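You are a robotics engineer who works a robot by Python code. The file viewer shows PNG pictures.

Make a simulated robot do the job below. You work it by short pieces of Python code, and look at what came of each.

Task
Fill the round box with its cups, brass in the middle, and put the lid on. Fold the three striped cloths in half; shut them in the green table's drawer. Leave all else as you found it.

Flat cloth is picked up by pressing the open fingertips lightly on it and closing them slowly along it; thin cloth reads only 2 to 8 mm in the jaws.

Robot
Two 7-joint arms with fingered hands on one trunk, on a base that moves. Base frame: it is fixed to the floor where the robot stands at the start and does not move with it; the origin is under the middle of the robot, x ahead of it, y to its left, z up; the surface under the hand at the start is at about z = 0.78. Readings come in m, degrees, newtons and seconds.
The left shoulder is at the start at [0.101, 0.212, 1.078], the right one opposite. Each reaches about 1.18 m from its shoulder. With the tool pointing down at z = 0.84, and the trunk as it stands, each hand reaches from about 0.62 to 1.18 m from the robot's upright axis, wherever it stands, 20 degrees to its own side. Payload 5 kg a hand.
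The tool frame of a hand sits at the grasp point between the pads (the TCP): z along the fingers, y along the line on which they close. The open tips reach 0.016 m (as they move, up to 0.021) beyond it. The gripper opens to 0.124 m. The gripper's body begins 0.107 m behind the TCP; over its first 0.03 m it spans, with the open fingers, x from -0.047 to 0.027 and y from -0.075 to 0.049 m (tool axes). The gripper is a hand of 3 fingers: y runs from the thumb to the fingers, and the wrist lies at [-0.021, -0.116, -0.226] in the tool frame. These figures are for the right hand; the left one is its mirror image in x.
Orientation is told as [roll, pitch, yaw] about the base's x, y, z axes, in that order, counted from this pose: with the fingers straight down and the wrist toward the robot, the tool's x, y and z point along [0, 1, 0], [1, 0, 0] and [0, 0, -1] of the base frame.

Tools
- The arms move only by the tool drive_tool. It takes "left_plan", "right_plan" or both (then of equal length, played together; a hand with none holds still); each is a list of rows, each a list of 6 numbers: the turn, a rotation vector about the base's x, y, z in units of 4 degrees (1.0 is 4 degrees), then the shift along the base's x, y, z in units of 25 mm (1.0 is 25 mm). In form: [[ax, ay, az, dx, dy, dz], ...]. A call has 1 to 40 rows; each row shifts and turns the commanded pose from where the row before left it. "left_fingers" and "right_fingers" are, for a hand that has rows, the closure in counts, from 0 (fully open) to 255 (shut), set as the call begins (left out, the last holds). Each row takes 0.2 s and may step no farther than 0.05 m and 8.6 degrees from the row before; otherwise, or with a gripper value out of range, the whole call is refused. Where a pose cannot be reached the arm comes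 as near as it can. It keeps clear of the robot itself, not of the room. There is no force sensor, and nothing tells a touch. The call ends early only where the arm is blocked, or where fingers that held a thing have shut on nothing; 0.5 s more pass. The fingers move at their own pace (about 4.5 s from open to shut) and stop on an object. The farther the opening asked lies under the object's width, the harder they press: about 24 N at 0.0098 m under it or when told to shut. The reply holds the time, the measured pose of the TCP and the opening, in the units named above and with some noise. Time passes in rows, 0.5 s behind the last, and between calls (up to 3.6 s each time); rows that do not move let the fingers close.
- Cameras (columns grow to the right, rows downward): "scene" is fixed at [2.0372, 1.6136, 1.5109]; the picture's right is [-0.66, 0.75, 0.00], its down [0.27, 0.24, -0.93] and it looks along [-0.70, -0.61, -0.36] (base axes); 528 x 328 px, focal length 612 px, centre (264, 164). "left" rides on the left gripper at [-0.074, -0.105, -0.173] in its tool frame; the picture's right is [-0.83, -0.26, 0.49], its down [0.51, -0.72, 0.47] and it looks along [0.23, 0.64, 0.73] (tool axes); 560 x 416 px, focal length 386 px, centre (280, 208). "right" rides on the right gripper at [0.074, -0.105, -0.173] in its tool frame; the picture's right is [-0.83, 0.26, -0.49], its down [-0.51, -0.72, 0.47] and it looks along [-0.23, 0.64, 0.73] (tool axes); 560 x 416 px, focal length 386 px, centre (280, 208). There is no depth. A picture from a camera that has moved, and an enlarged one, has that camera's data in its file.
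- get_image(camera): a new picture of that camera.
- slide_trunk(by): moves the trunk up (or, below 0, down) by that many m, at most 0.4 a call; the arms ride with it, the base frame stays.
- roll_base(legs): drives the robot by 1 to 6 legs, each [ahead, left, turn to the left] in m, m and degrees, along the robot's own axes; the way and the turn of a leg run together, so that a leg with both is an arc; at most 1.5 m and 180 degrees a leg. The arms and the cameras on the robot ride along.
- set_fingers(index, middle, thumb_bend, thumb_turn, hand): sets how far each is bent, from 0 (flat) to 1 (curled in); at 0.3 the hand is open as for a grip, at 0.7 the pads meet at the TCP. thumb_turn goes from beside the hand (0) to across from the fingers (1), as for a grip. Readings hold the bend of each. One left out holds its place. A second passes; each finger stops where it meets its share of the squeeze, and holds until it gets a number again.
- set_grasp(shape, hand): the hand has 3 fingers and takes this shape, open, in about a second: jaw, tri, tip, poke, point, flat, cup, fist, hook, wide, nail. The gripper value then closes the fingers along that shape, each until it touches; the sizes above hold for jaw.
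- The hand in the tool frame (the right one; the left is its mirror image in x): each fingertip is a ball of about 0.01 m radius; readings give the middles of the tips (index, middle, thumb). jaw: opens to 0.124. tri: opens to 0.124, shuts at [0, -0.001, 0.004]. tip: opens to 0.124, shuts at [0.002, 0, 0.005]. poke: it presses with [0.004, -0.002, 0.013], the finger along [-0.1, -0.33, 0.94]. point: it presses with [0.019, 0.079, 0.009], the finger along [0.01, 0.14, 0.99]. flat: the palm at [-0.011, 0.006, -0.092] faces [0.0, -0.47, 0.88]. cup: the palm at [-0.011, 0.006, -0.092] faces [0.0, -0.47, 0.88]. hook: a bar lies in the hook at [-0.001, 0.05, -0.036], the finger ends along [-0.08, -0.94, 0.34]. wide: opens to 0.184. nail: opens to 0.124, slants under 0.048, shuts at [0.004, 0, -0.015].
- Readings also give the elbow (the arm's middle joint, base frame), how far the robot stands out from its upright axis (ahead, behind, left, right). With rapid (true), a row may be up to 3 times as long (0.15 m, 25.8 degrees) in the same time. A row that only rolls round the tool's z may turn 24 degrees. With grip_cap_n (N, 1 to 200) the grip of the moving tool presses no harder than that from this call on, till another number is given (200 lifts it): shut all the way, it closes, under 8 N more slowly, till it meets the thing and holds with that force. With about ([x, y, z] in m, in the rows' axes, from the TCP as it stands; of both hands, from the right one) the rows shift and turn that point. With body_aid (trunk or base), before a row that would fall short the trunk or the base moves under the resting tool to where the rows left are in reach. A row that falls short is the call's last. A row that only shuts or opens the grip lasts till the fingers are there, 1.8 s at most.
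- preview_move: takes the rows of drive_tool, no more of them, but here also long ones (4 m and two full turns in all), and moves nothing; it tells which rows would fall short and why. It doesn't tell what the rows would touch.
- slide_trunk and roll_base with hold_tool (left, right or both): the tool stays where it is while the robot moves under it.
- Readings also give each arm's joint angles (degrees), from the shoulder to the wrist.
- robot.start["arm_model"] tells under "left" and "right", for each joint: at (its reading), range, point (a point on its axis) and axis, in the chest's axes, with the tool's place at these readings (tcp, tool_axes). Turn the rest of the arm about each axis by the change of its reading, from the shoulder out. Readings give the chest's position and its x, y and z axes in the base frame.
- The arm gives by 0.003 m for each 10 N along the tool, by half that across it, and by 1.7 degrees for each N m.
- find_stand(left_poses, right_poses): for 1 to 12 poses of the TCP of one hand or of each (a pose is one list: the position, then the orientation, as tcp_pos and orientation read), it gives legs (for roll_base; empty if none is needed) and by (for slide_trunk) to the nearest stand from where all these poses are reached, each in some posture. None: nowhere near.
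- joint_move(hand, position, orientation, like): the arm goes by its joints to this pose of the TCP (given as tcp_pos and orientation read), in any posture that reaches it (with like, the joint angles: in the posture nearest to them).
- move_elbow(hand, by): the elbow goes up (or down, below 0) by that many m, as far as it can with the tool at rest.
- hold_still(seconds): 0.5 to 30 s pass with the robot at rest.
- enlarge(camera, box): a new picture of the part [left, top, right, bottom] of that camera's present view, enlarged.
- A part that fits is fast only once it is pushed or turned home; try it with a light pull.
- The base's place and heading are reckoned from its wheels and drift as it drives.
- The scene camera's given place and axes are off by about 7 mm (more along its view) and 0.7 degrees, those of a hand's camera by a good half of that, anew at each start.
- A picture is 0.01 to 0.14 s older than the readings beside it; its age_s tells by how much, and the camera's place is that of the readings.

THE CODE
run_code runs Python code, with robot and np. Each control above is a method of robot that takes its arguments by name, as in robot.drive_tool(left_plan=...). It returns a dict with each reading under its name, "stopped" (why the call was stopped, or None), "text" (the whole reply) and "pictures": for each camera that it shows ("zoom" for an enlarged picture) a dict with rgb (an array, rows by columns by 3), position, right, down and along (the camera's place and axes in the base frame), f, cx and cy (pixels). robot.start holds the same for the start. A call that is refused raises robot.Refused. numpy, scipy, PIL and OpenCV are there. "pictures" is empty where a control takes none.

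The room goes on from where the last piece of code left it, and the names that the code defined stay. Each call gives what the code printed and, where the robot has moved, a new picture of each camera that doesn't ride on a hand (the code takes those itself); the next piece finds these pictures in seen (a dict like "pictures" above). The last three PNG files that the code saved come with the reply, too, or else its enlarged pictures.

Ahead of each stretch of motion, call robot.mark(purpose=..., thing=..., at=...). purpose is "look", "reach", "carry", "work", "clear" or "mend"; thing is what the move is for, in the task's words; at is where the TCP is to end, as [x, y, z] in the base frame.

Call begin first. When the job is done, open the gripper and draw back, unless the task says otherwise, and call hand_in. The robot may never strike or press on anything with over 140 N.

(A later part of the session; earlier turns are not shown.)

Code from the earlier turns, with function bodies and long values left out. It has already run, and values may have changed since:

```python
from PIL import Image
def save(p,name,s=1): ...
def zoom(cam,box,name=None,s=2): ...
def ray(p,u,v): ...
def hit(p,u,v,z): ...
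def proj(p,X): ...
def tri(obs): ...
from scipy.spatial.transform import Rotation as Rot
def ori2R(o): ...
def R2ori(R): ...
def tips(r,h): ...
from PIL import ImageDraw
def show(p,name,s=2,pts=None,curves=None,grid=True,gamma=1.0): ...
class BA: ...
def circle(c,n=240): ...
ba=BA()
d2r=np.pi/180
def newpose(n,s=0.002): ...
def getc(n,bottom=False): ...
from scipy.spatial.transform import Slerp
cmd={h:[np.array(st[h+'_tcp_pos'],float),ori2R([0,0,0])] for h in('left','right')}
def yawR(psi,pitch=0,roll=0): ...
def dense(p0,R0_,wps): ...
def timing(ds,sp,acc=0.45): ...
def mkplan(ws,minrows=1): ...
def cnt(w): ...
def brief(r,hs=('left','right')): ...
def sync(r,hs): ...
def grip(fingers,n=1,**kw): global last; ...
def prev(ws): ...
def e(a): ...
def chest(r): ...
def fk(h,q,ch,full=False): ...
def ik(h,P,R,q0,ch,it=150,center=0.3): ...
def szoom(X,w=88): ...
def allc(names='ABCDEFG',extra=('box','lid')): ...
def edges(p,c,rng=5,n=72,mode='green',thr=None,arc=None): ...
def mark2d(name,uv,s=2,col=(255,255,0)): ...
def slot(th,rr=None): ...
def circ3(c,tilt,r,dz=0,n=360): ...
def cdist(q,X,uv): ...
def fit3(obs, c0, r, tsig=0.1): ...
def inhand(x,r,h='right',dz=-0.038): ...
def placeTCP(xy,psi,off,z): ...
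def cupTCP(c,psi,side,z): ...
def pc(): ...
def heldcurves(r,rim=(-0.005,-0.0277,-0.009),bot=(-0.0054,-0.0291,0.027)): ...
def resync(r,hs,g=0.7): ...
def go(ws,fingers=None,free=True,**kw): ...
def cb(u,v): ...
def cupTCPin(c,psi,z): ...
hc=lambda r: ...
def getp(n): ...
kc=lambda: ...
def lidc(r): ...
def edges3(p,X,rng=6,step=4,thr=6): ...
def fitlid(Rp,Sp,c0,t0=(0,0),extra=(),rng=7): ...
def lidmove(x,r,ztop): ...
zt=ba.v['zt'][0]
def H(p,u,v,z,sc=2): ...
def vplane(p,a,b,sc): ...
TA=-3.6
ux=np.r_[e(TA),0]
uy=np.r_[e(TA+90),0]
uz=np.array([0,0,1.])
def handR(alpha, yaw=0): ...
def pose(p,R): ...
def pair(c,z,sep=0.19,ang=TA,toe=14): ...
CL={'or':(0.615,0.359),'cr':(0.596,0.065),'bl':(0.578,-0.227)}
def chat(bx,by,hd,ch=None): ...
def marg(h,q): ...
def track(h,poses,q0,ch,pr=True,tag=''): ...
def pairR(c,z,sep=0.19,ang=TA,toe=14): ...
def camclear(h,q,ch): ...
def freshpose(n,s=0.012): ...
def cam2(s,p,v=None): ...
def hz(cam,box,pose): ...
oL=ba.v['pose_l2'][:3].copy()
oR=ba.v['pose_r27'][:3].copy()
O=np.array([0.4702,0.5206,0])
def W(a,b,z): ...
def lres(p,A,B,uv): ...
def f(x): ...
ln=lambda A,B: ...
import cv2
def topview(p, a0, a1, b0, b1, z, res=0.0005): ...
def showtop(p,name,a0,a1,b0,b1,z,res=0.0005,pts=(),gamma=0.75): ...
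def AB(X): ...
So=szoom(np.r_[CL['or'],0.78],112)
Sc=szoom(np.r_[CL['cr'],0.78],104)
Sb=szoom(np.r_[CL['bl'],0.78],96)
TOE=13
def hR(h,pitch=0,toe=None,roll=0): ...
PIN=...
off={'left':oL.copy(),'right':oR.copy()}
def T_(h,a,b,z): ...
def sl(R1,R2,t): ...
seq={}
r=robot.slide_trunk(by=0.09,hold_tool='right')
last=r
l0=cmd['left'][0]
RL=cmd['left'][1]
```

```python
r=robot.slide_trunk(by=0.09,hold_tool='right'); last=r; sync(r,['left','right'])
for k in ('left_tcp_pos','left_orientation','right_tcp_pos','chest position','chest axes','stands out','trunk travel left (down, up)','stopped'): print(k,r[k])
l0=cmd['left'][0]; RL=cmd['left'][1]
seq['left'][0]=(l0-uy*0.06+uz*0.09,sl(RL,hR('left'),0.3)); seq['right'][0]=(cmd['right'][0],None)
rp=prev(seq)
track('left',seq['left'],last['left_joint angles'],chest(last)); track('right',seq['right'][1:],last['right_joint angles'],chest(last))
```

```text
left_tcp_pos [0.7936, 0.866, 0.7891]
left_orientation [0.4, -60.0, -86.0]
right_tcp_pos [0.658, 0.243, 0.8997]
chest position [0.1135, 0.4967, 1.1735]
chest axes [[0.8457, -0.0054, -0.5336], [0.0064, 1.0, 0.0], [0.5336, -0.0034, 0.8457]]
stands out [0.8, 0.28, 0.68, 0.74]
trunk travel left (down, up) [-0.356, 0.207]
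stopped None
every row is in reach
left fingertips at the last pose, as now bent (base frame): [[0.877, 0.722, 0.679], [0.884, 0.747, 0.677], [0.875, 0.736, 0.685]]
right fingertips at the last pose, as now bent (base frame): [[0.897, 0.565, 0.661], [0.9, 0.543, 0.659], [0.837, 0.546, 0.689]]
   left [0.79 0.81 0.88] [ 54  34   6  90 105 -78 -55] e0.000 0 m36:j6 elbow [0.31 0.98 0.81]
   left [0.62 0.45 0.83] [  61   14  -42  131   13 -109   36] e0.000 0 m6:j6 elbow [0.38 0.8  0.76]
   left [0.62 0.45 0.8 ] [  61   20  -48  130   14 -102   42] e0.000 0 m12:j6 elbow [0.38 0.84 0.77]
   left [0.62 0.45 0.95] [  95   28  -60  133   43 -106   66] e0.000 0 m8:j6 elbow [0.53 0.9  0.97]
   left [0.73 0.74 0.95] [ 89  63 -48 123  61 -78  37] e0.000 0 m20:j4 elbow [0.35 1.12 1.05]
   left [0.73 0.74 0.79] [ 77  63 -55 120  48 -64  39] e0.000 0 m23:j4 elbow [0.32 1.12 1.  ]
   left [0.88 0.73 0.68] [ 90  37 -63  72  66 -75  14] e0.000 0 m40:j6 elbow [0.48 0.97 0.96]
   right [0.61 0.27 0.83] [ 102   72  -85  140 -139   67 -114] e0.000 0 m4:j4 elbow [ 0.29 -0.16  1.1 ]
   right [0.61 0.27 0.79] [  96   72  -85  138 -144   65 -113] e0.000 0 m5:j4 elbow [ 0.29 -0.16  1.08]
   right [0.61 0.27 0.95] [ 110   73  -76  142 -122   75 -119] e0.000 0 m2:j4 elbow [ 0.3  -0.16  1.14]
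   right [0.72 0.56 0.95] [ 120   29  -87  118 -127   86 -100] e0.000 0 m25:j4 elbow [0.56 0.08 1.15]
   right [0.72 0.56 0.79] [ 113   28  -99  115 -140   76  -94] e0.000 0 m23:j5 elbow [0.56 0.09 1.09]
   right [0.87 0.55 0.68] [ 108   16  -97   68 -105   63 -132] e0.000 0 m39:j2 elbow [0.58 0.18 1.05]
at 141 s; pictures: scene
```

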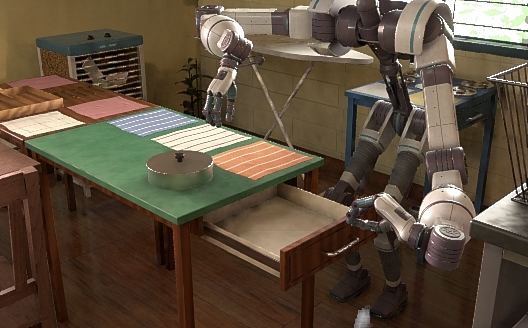

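```python
robot.mark(purpose='reach',thing='orange striped cloth',at=seq['left'][2][0].tolist())
r0_=cmd['right'][0].copy()
HL,HR=T_('left',*PIN['or']['left'],0.825),T_('right',*PIN['or']['right'],0.825)
r=go({'left':[(l0-uy*0.05-ux*0.02+uz*0.09,sl(RL,hR('left'),0.25),0.05,0.2),(HL+uz*0.06+uy*0.03,hR('left'),0.04,0.22),(HL,None,0,0.1)],
      'right':[(r0_,None,0,0.2),(HR+uz*0.055,hR('right'),0.03,0.22),(HR,None,0,0.1)]},{'left':cnt(0.05),'right':cnt(0.05)})
print(r['left_elbow'],r['right_elbow'],r['stands out'])
def look2(tag,r,X,w=112,pts=()):
    out={}
    for h,nm in (('left','a.png'),('right','c.png')):
        pn=h[0]+tag; freshpose(pn); ba.v['pose_'+pn][:3]=off[h]
        out[h]=hz(h,None,pn); show(ba.cam(out[h]),nm,pts=list(pts)+list(tips(r,h)+off[h]),gamma=0.8)
    out['scene']=szoom(X,w); show(ba.cam(out['scene']),'b.png',pts=list(pts)+list(tips(r,'left')+off['left'])+list(tips(r,'right')+off['right']),gamma=0.75)
    out['r']=r
    return out
cp=[np.r_[ba.v[n],zt+.002] for n in ('orFL','orFR','crFL','ors1','ors2')]+[W(*PIN['or'][h],zt+.002) for h in PIN['or']]
K1=look2('31',r,W(0.157,-0.157,0.82),pts=cp)
```

```text
left pos [0.6201, 0.452, 0.8297] ori [0.1, -0.1, -16.8] open 0.0496 err [-0.5  0.6  0.6] q [59.9, 14.6, -42.2, 131.1, 12.6, -107.8, 35.6]
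right pos [0.6061, 0.2702, 0.8253] ori [-0.2, 0.0, 9.3] open 0.048 err [-0.2  0.1 -0. ] q [109.4, 72.2, -94.6, 139.5, -140.0, 65.5, -111.2]
t 144.8 stopped None
[0.373, 0.8039, 0.7611] [0.3008, -0.161, 1.121] [0.66, 0.28, 0.4, 0.73]
at 145 s; pictures: scene, a.png, c.png, b.png
```

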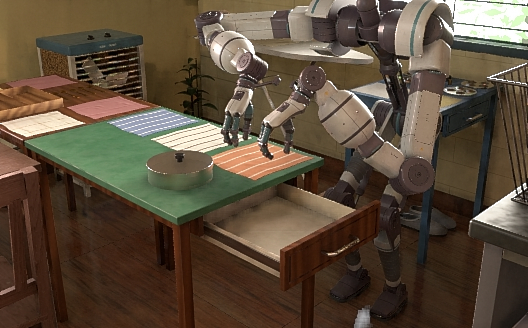

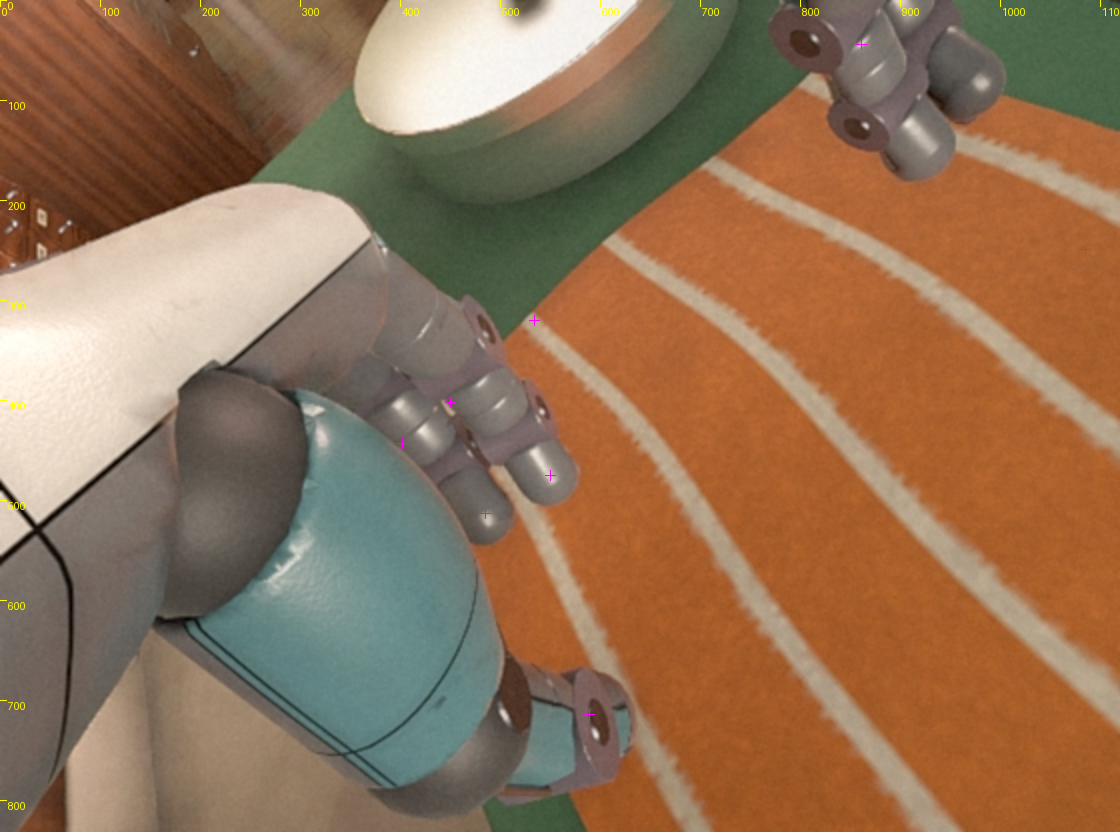

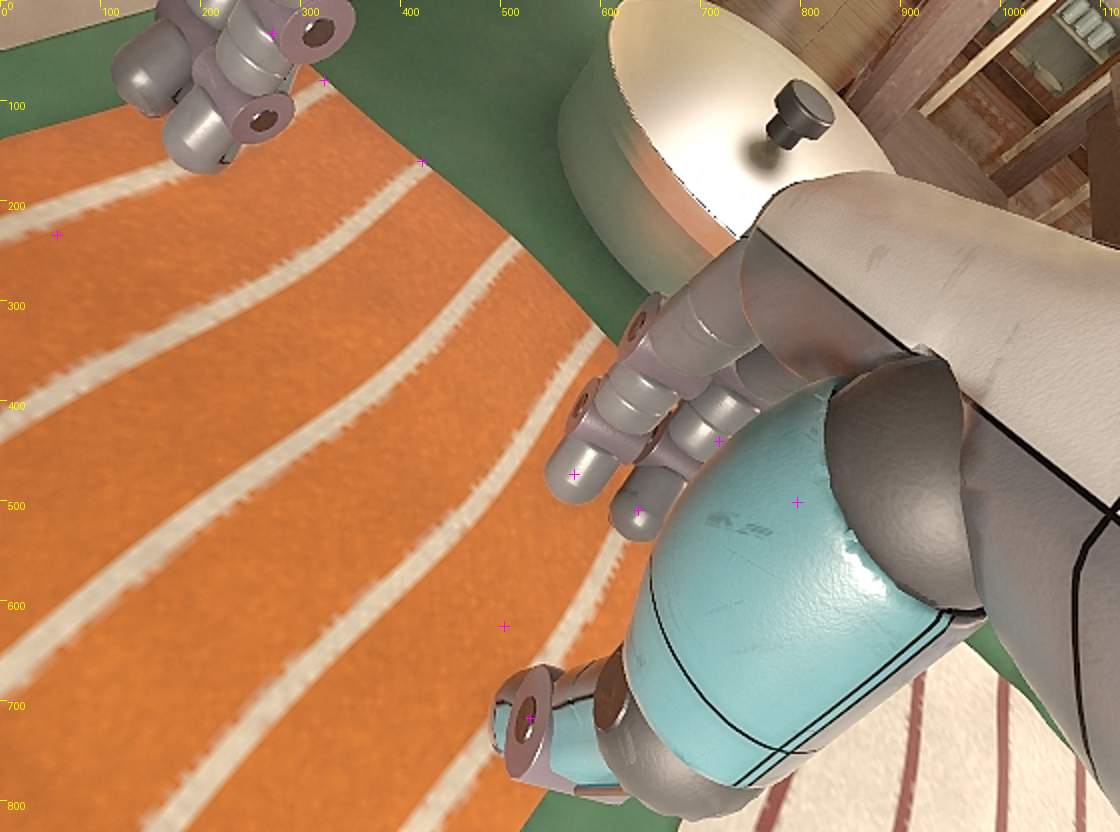

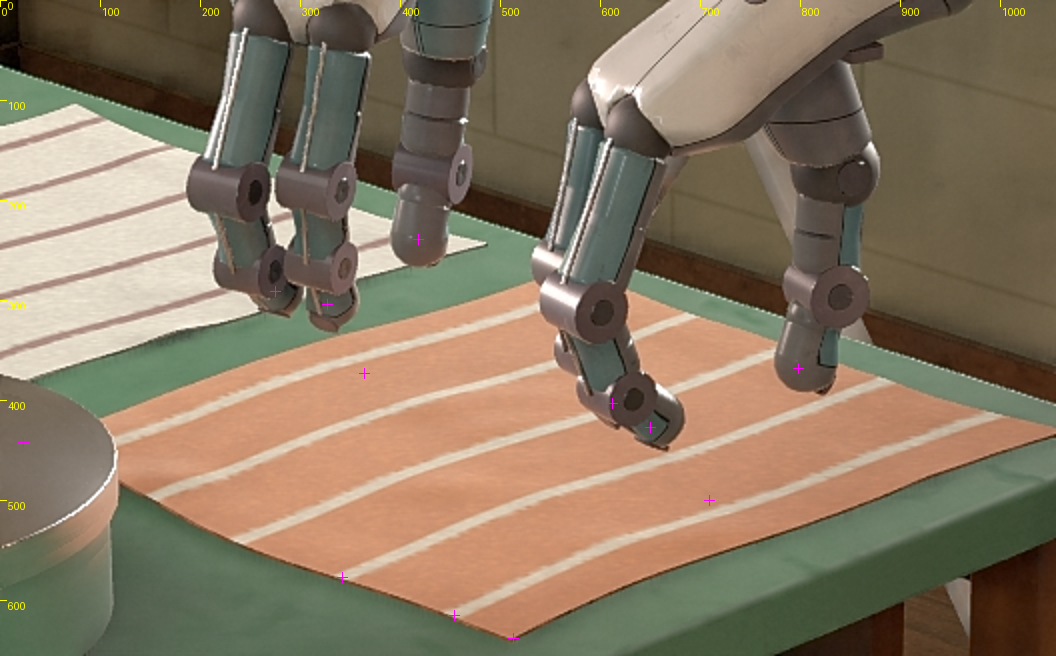

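```python
off['left']=np.array([0.003,-0.007,-0.0027])
def both(f,blend=0,sp=0.1): return {h:[(f(h),None,blend,sp)] for h in ('left','right')}
r=go({h:[(T_(h,*PIN['or'][h],0.803),None,0.003,0.06),(T_(h,*PIN['or'][h],0.7915),None,0,0.025)] for h in ('left','right')},free=False)
print(r['left_fingertips'],r['right_fingertips'])
S32=szoom(W(0.157,-0.157,0.80),112); show(ba.cam(S32),'b.png',gamma=0.75)
```

```text
left pos [0.6218, 0.4499, 0.7983] ori [0.1, -0.2, -16.8] open 0.0498 err [0.2 0.1 4.1] q [57.3, 15.8, -43.3, 129.6, 10.8, -103.4, 35.5]
right pos [0.6055, 0.2707, 0.7937] ori [-0.1, 0.0, 9.4] open 0.048 err [-0.8  0.6  1.9] q [107.6, 71.4, -97.6, 138.1, -144.6, 63.4, -109.3]
t 146.1 stopped None
!! left off by [0.0002 0.0001 0.0041] ["left joints allow a turn about the tool's z of: [250.0, -20.0]", "right joints allow a turn about the tool's z of: [310.0, -40.0]"]
!! right off by [-0.0008  0.0006  0.0019] ["left joints allow a turn about the tool's z of: [250.0, -20.0]", "right joints allow a turn about the tool's z of: [310.0, -40.0]"]
[[-0.009, 0.0349, 0.0051], [0.0156, 0.0354, 0.0059], [0.0003, -0.0359, 0.0037]] [[0.0082, 0.0352, 0.0055], [-0.0149, 0.0349, 0.0048], [0.0, -0.0351, 0.0037]]
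at 146 s; pictures: scene, b.png
```

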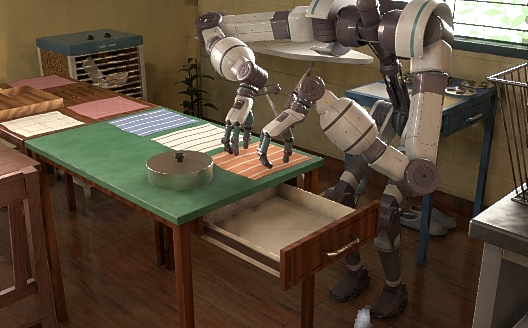

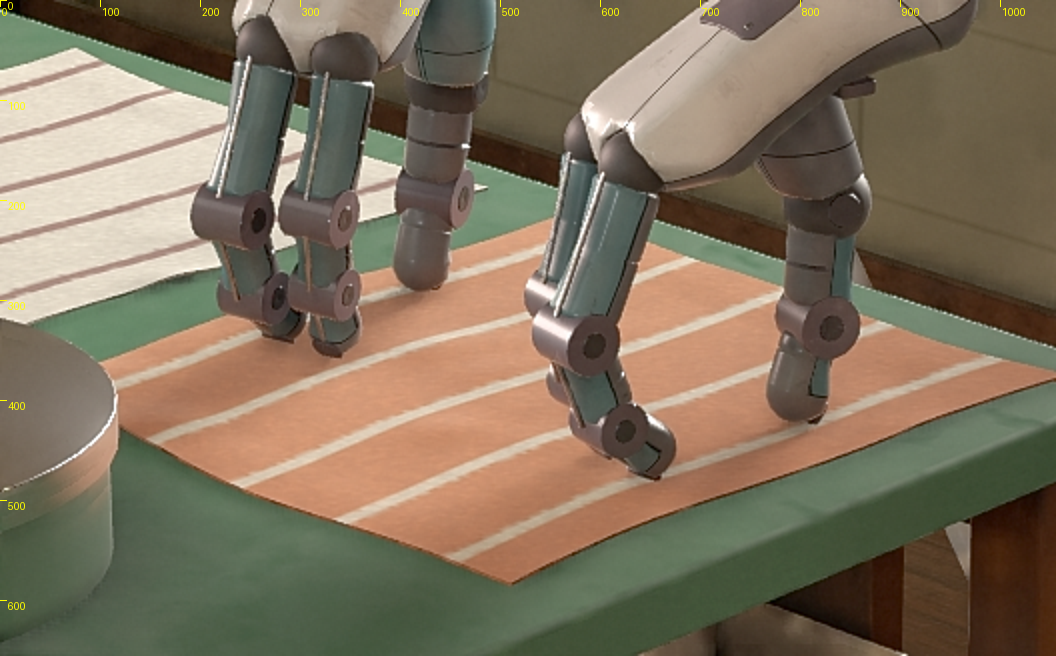

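```python
robot.mark(purpose='work',thing='orange striped cloth',at=T_('left',*PIN['or']['left'],0.945).tolist())
r=go({'left':[(cmd['left'][0]+[0,0,0.0012],None,0,0.02)],'right':[(cmd['right'][0]-[0,0,0.0008],None,0,0.02)]},{'left':255,'right':255},free=False,post=11,grip_cap_n=24)
print(r['left_fingertips'],r['right_fingertips'])
S33=szoom(W(0.157,-0.157,0.80),112); show(ba.cam(S33),'b.png',gamma=0.75)
show(hz('left',None,'l31'),'a.png',gamma=0.8); show(hz('right',None,'r31'),'c.png',gamma=0.8)
```

```text
left pos [0.6218, 0.4499, 0.7963] ori [0.1, -0.1, -16.8] open 0.0 err [0.2 0.1 0.9] q [57.2, 15.8, -43.3, 129.5, 10.8, -103.4, 35.5]
right pos [0.6067, 0.2704, 0.7922] ori [-0.1, 0.0, 9.4] open 0.0 err [0.4 0.3 1.2] q [107.5, 71.3, -97.5, 137.9, -144.8, 63.2, -109.3]
t 149.7 stopped None
[[-0.0085, 0.0179, 0.0031], [0.015, -0.0039, 0.003], [-0.0017, 0.0046, 0.0001]] [[0.0078, 0.0077, 0.0047], [-0.0153, 0.0001, 0.0017], [-0.0008, -0.0037, 0.0014]]
at 150 s; pictures: scene, b.png, a.png, c.png
```

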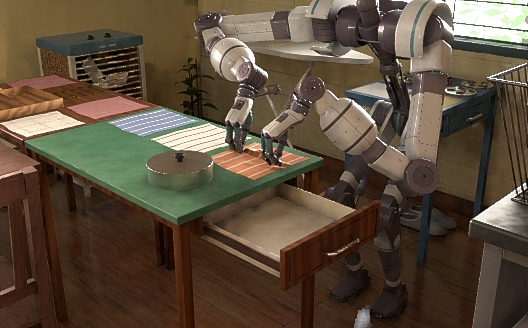

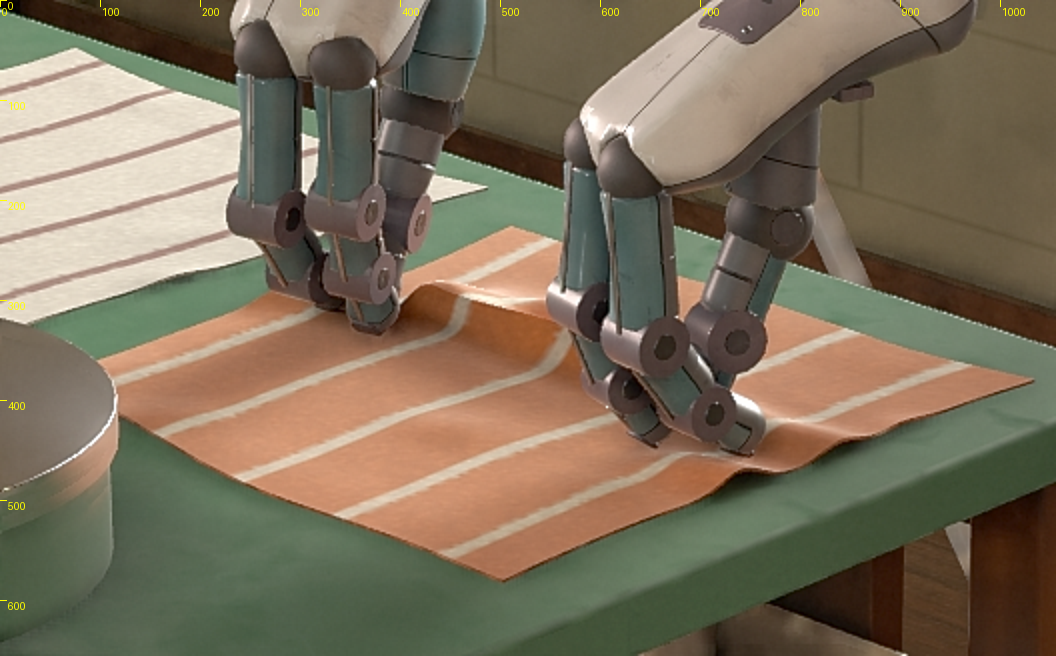

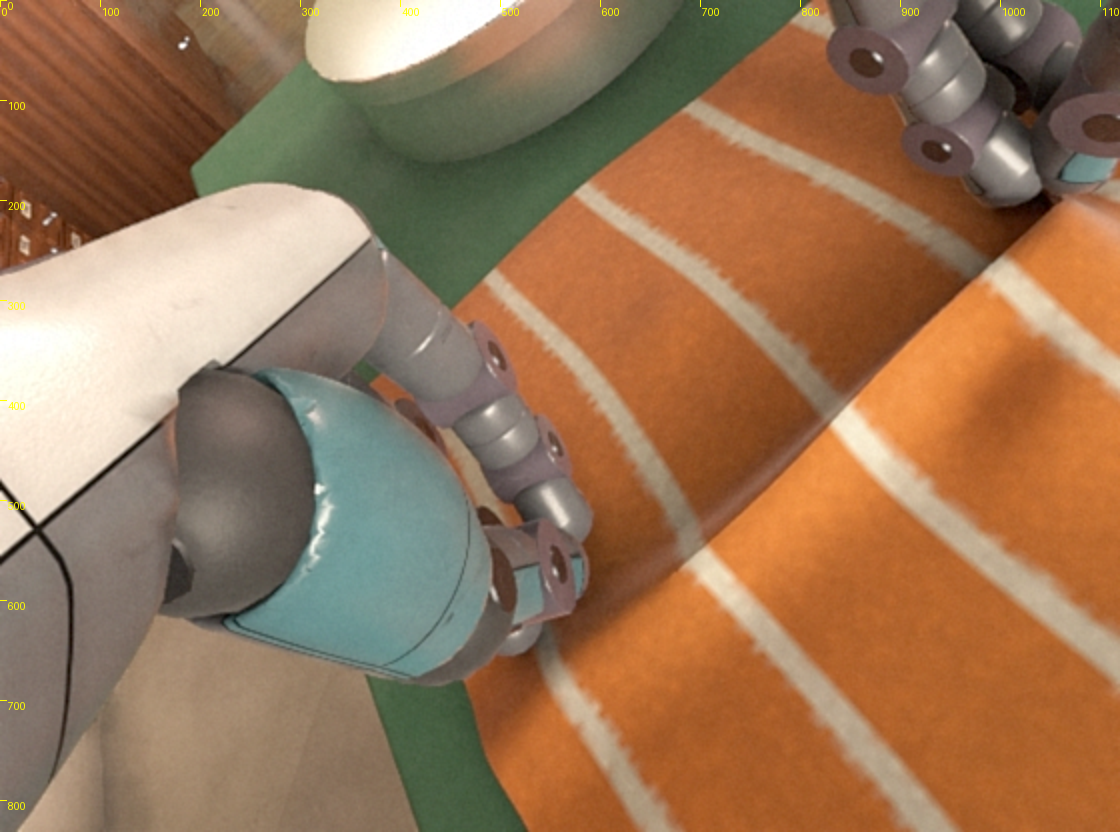

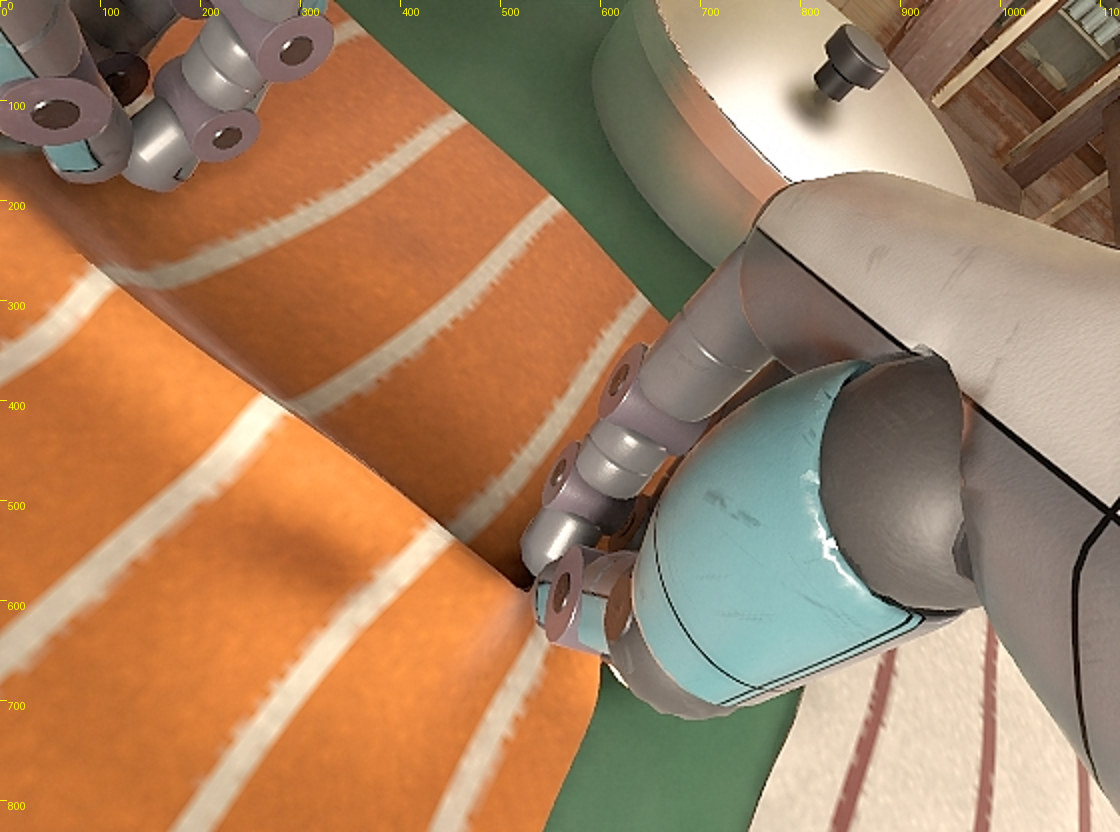

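```python
r=go({h:[(cmd[h][0]+[0,0,0.033],None,0,0.04)] for h in ('left','right')})
print(r['left_fingertips'],r['right_fingertips'])
S34=szoom(W(0.157,-0.157,0.80),112); show(ba.cam(S34),'b.png',gamma=0.75)
show(hz('left',None,'l31'),'a.png',gamma=0.8); show(hz('right',None,'r31'),'c.png',gamma=0.8)
```

```text
left pos [0.6214, 0.4502, 0.8295] ori [0.1, -0.2, -16.8] open 0.0046 err [-0.2  0.4  1.1] q [60.2, 14.6, -42.4, 130.9, 12.7, -107.6, 35.9]
right pos [0.6064, 0.2702, 0.8245] ori [-0.2, 0.0, 9.3] open 0.0 err [0.1 0.1 0.5] q [109.9, 72.2, -95.3, 139.4, -140.1, 65.2, -111.1]
t 151.2 stopped None
[[-0.0094, 0.0242, 0.0047], [0.0166, 0.0037, 0.0051], [-0.0005, -0.0054, 0.002]] [[0.0078, 0.0077, 0.0047], [-0.0153, 0.0001, 0.0017], [-0.0008, -0.0037, 0.0014]]
at 151 s; pictures: scene, b.png, a.png, c.png
```

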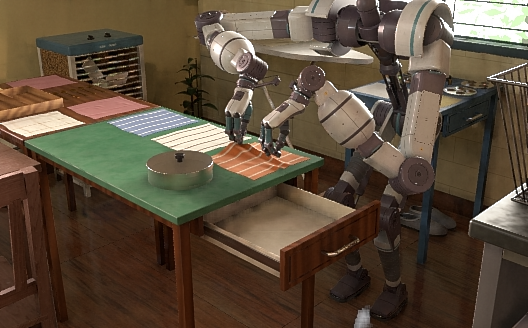

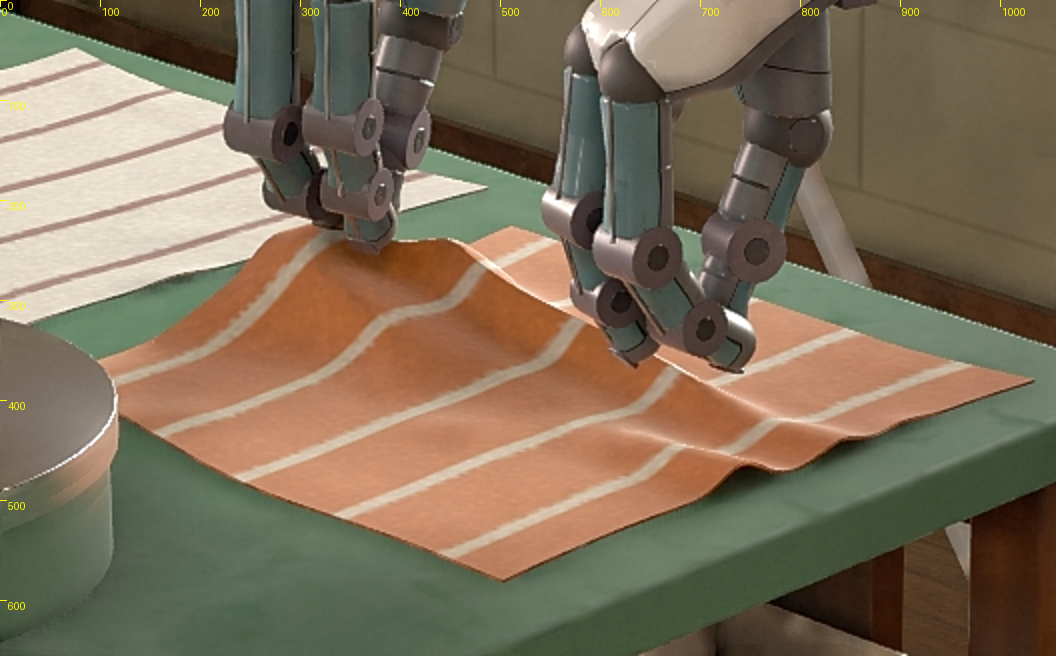

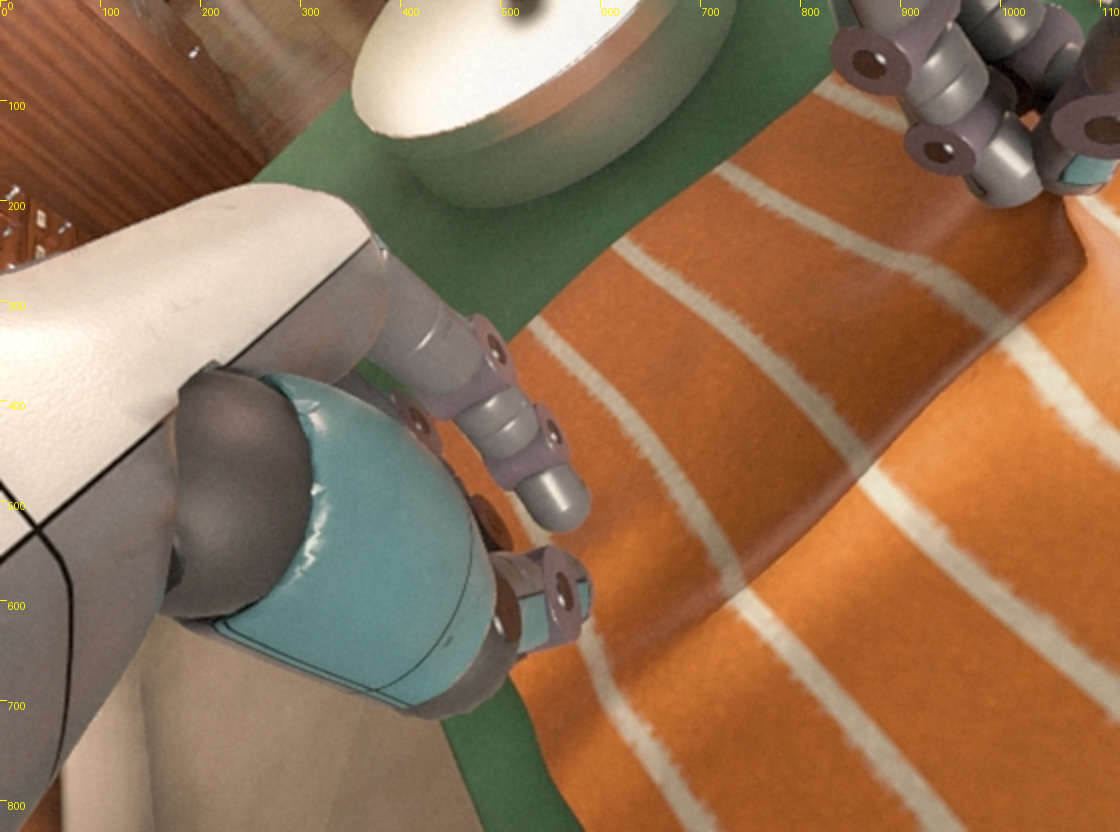

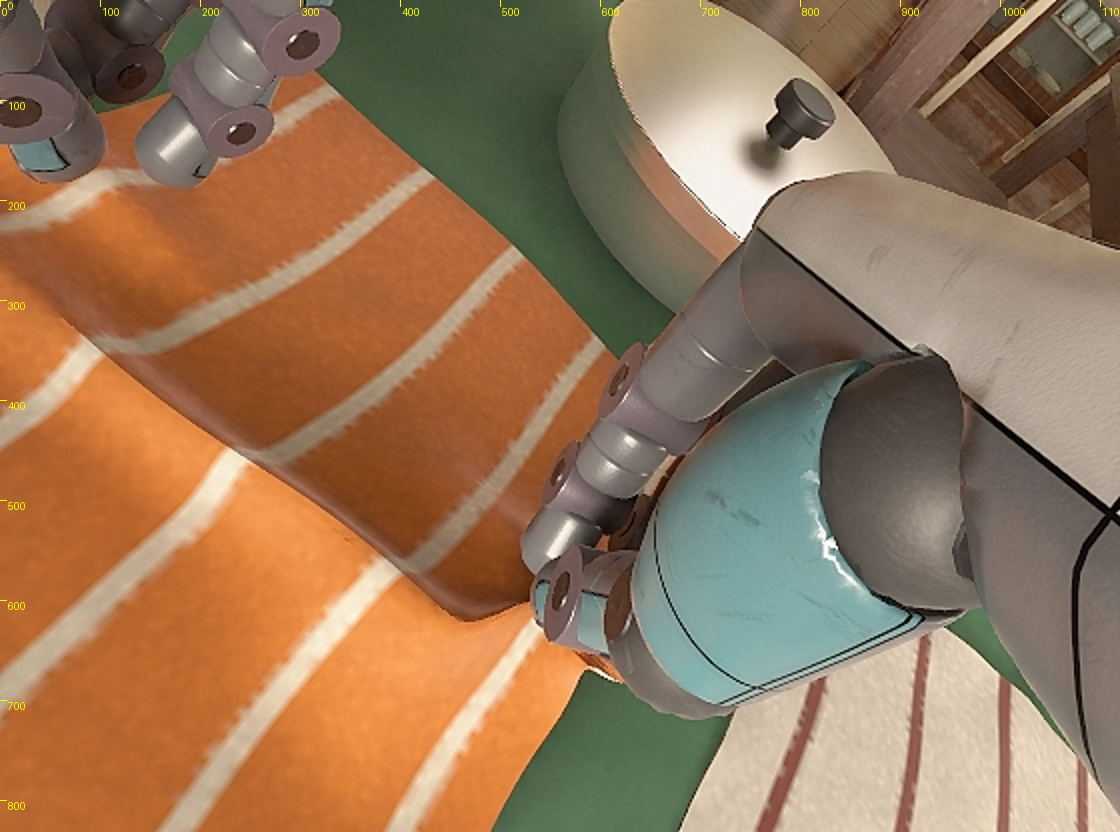

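```python
showtop(S34,'a.png',-0.02,0.34,-0.33,0.03,zt+0.002,pts=[PIN['or']['left']])
S35=szoom(W(0.157,-0.07,0.79),60); show(ba.cam(S35),'b.png',gamma=0.75)
R35=hz('right',[200,220,360,360],'r31'); show(R35,'c.png',gamma=0.7)
print(last['text'])
```

```text
clock: 151.2
left_tcp_pos: [0.6214, 0.4502, 0.8295]
left_orientation: [0.1, -0.2, -16.8]
left_opening: 0.0046
left_shape: jaw
left_bend: [0.6, 0.71, 0.72, 1.0]
left_fingertips: [[-0.0094, 0.0242, 0.0047], [0.0166, 0.0037, 0.0051], [-0.0005, -0.0054, 0.002]]
left_joint angles: [60.2, 14.6, -42.4, 130.9, 12.7, -107.6, 35.9]
left_elbow: [0.3749, 0.804, 0.7609]
right_tcp_pos: [0.6064, 0.2702, 0.8245]
right_orientation: [-0.2, 0.0, 9.3]
right_opening: 0.0
right_shape: jaw
right_bend: [0.71, 0.72, 0.73, 1.0]
right_fingertips: [[0.0078, 0.0077, 0.0047], [-0.0153, 0.0001, 0.0017], [-0.0008, -0.0037, 0.0014]]
right_joint angles: [109.9, 72.2, -95.3, 139.4, -140.1, 65.2, -111.1]
right_elbow: [0.301, -0.161, 1.121]
left joints allow a turn about the tool's z of: [250.0, -10.0]
right joints allow a turn about the tool's z of: [310.0, -40.0]
trunk travel left (down, up): [-0.356, 0.207]
robot x, y, heading: [0.0456, 0.4965, -0.3]
stands out: [0.64, 0.28, 0.4, 0.73]
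chest position: [0.113, 0.4967, 1.1736]
chest axes: [[0.8458, -0.0055, -0.5335], [0.0064, 1.0, 0.0], [0.5334, -0.0034, 0.8458]]
at 151 s; pictures: a.png, b.png, c.png
```

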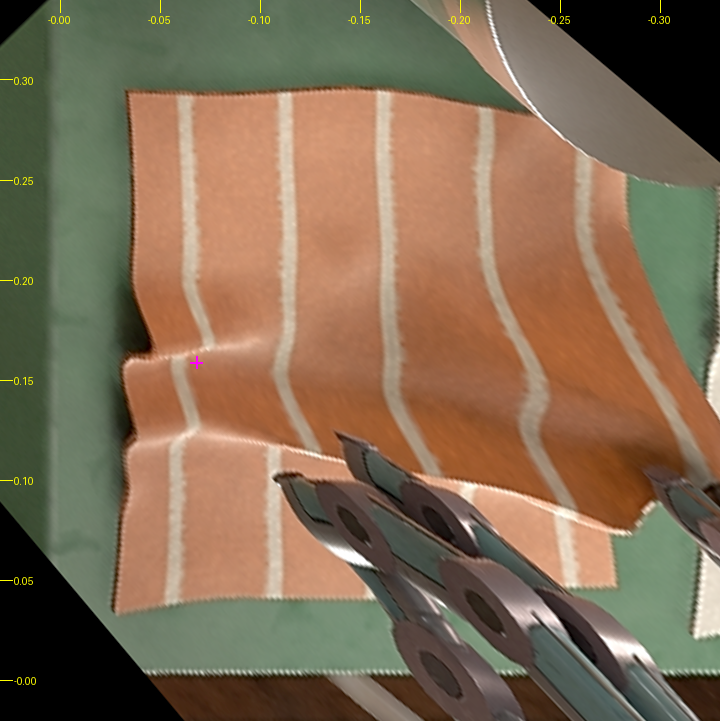

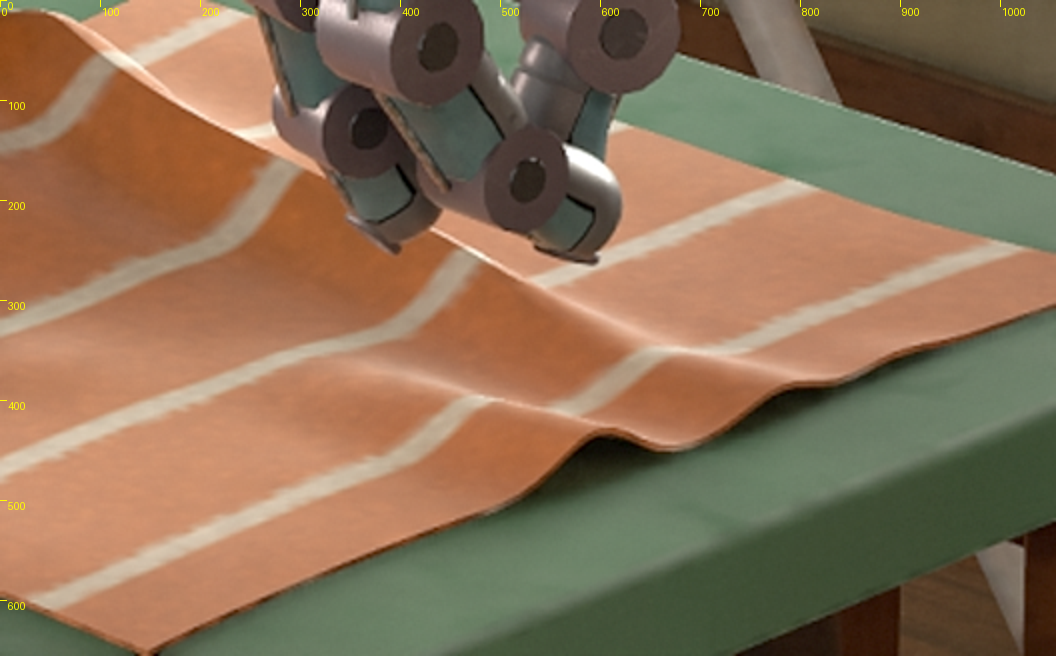

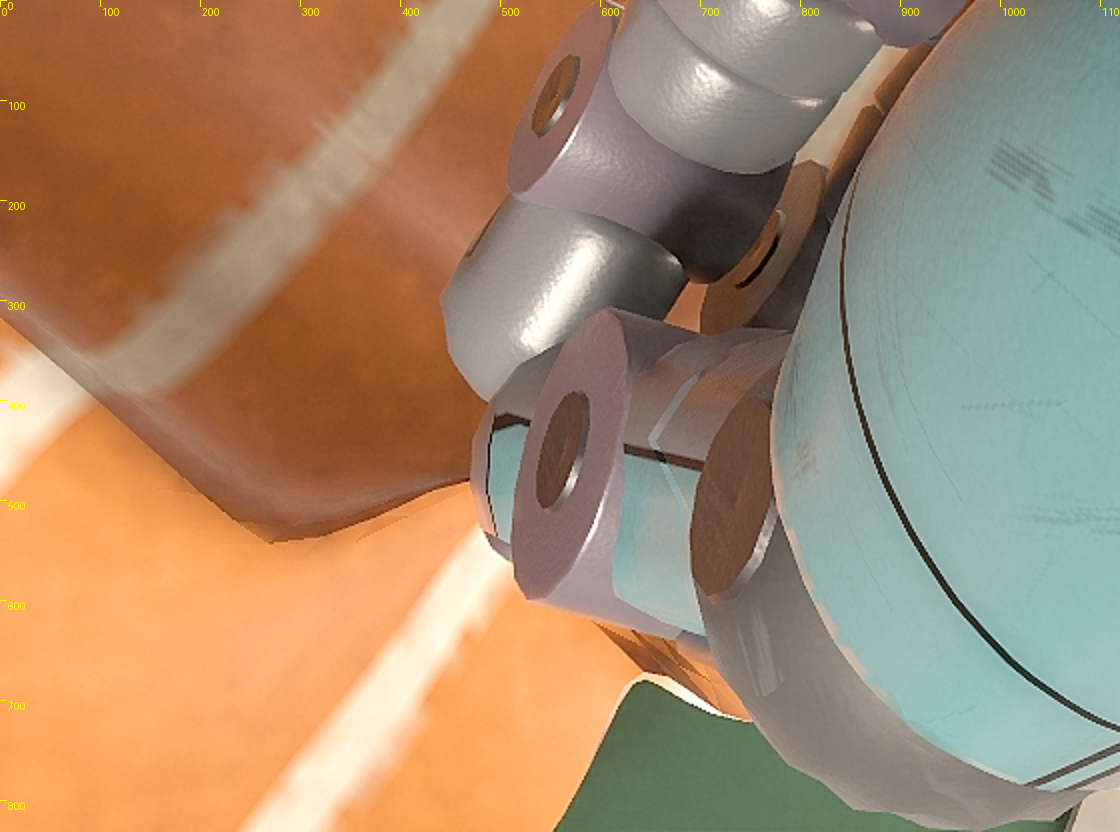

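```python
robot.mark(purpose='mend',thing='orange striped cloth',at=T_('left',0.165,-0.07,0.794).tolist())
TLp=T_('left',0.165,-0.07,0.794); TLp[2]=0.797
r=go({'left':[(TLp+[0,0,0.008],None,0.003,0.018),(TLp,None,0,0.02)]},{'left':cnt(0.05)},free=False,minrows=10)
print(r['left_fingertips'],r['left_bend'])
r=go({'left':[(TLp-[0,0,0.0022],None,0,0.02)]},{'left':255},free=False,minrows=10,post=2)
print(r['left_fingertips'],r['left_bend'])
S36=szoom(W(0.157,-0.07,0.79),60); show(ba.cam(S36),'b.png',gamma=0.75)
show(hz('right',[0,0,200,150],'r31'),'c.png',gamma=0.8)
```

```text
left pos [0.6284, 0.4476, 0.7983] ori [0.1, -0.2, -16.8] open 0.0486 err [0.9 0.2 1.3] q [58.0, 15.6, -43.3, 128.7, 11.1, -103.2, 35.6]
t 153.5 stopped None
[[-0.0091, 0.0343, 0.0047], [0.0148, 0.0347, 0.0045], [0.0019, -0.0355, 0.0032]] [0.54, 0.54, 0.54, 1.0]
left pos [0.6282, 0.4476, 0.798] ori [0.1, -0.2, -16.8] open 0.0 err [0.7 0.2 3.2] q [57.9, 15.6, -43.3, 128.7, 11.1, -103.1, 35.6]
t 158.8 stopped None
!! left off by [0.0007 0.0002 0.0032] ["left joints allow a turn about the tool's z of: [250.0, -20.0]"]
[[-0.0075, 0.0003, 0.004], [0.0157, 0.0039, 0.0038], [0.0026, -0.0097, 0.0032]] [0.71, 0.71, 0.7, 1.0]
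at 159 s; pictures: scene, b.png, c.png
```

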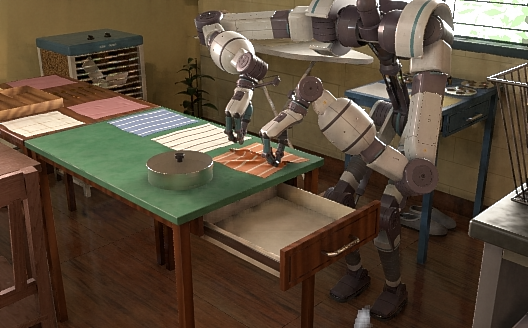

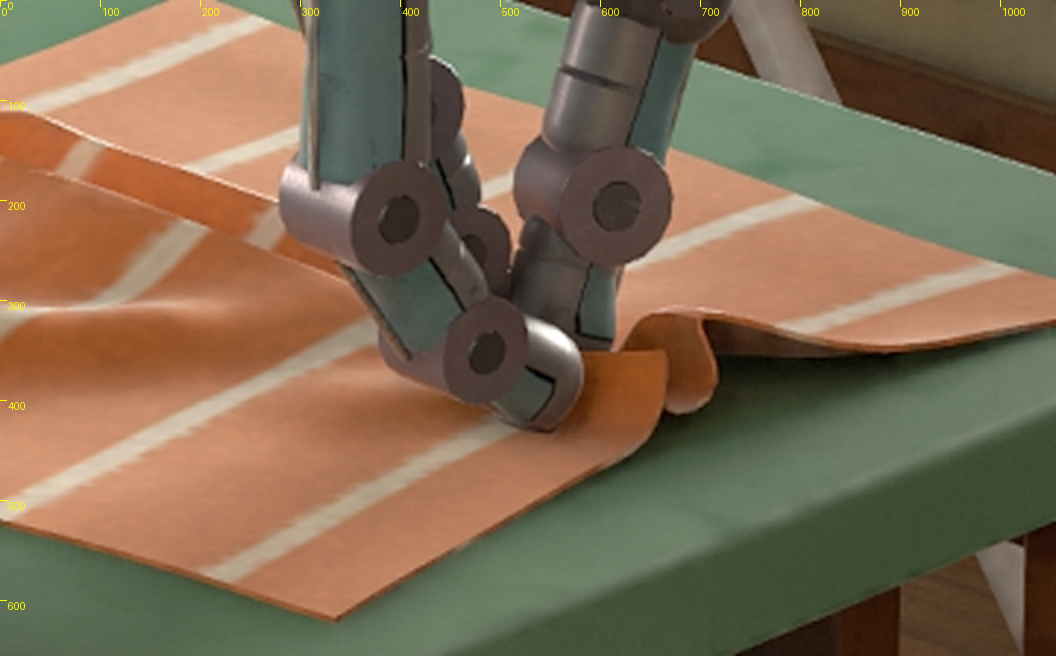

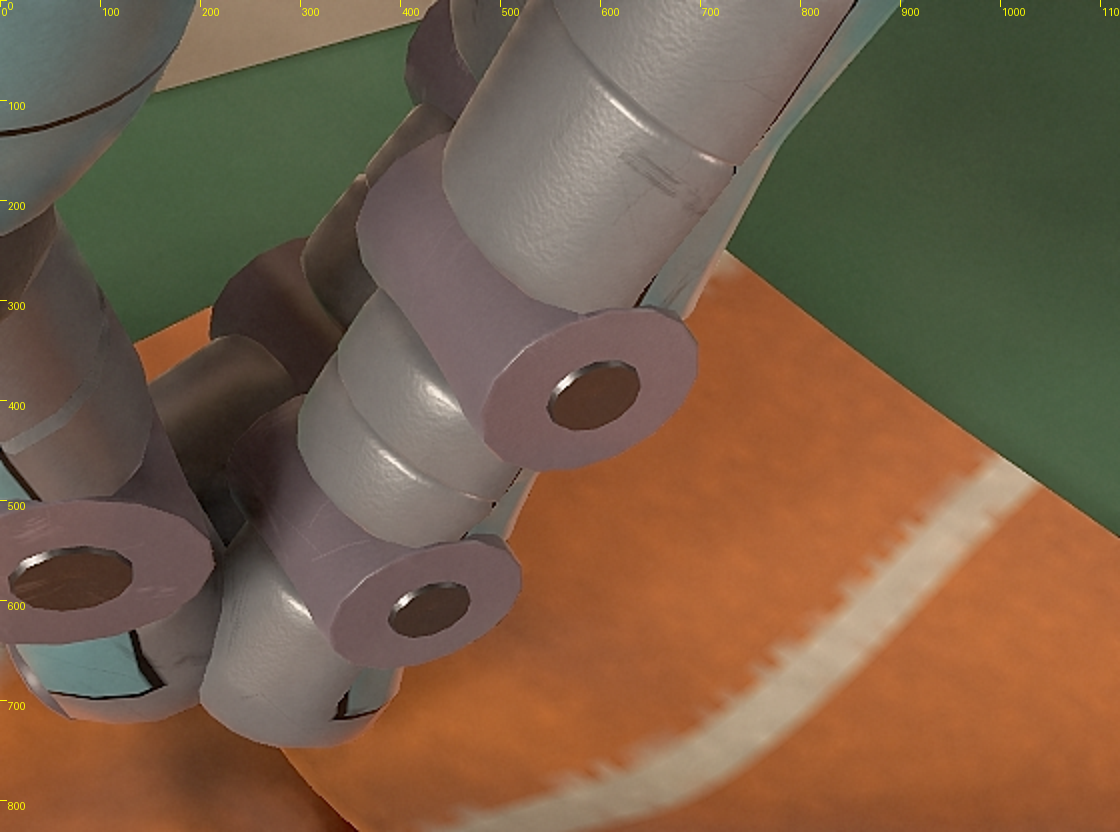

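```python
robot.mark(purpose='work',thing='orange striped cloth',at=T_('left',0.165,-0.07,0.945).tolist())
r=go({'left':[(T_('left',0.163,-0.07,0.835),None,0.01,0.04),(T_('left',0.16,-0.07,0.95),None,0,0.08)],'right':[(T_('right',0.156,-0.246,0.835),None,0.01,0.04),(T_('right',0.16,-0.246,0.95),None,0,0.08)]})
print(r['left_fingertips'],r['right_fingertips'],r['left_elbow'])
S37=szoom(W(0.157,-0.157,0.87),112); show(ba.cam(S37),'b.png',gamma=0.75)
show(hz('left',None,'l31'),'a.png',gamma=0.8); show(hz('right',None,'r31'),'c.png',gamma=0.8)
```

```text
left pos [0.6232, 0.448, 0.9527] ori [0.1, -0.2, -16.7] open 0.0 err [0.7 0.3 0. ] q [83.7, 19.7, -49.0, 132.4, 34.4, -115.1, 54.2]
right pos [0.6112, 0.2704, 0.9496] ori [-0.1, 0.0, 9.4] open 0.0 err [-0.1  0.6 -0.7] q [121.2, 73.2, -86.8, 141.1, -120.9, 73.0, -117.3]
t 162.1 stopped None
[[-0.0075, 0.0003, 0.004], [0.0162, 0.0038, 0.005], [0.0026, -0.0097, 0.0032]] [[0.0093, 0.0051, 0.004], [-0.0163, 0.0042, 0.0044], [-0.002, -0.006, 0.0015]] [0.506, 0.8421, 0.8949]
at 165 s; pictures: scene, b.png, a.png, c.png
```

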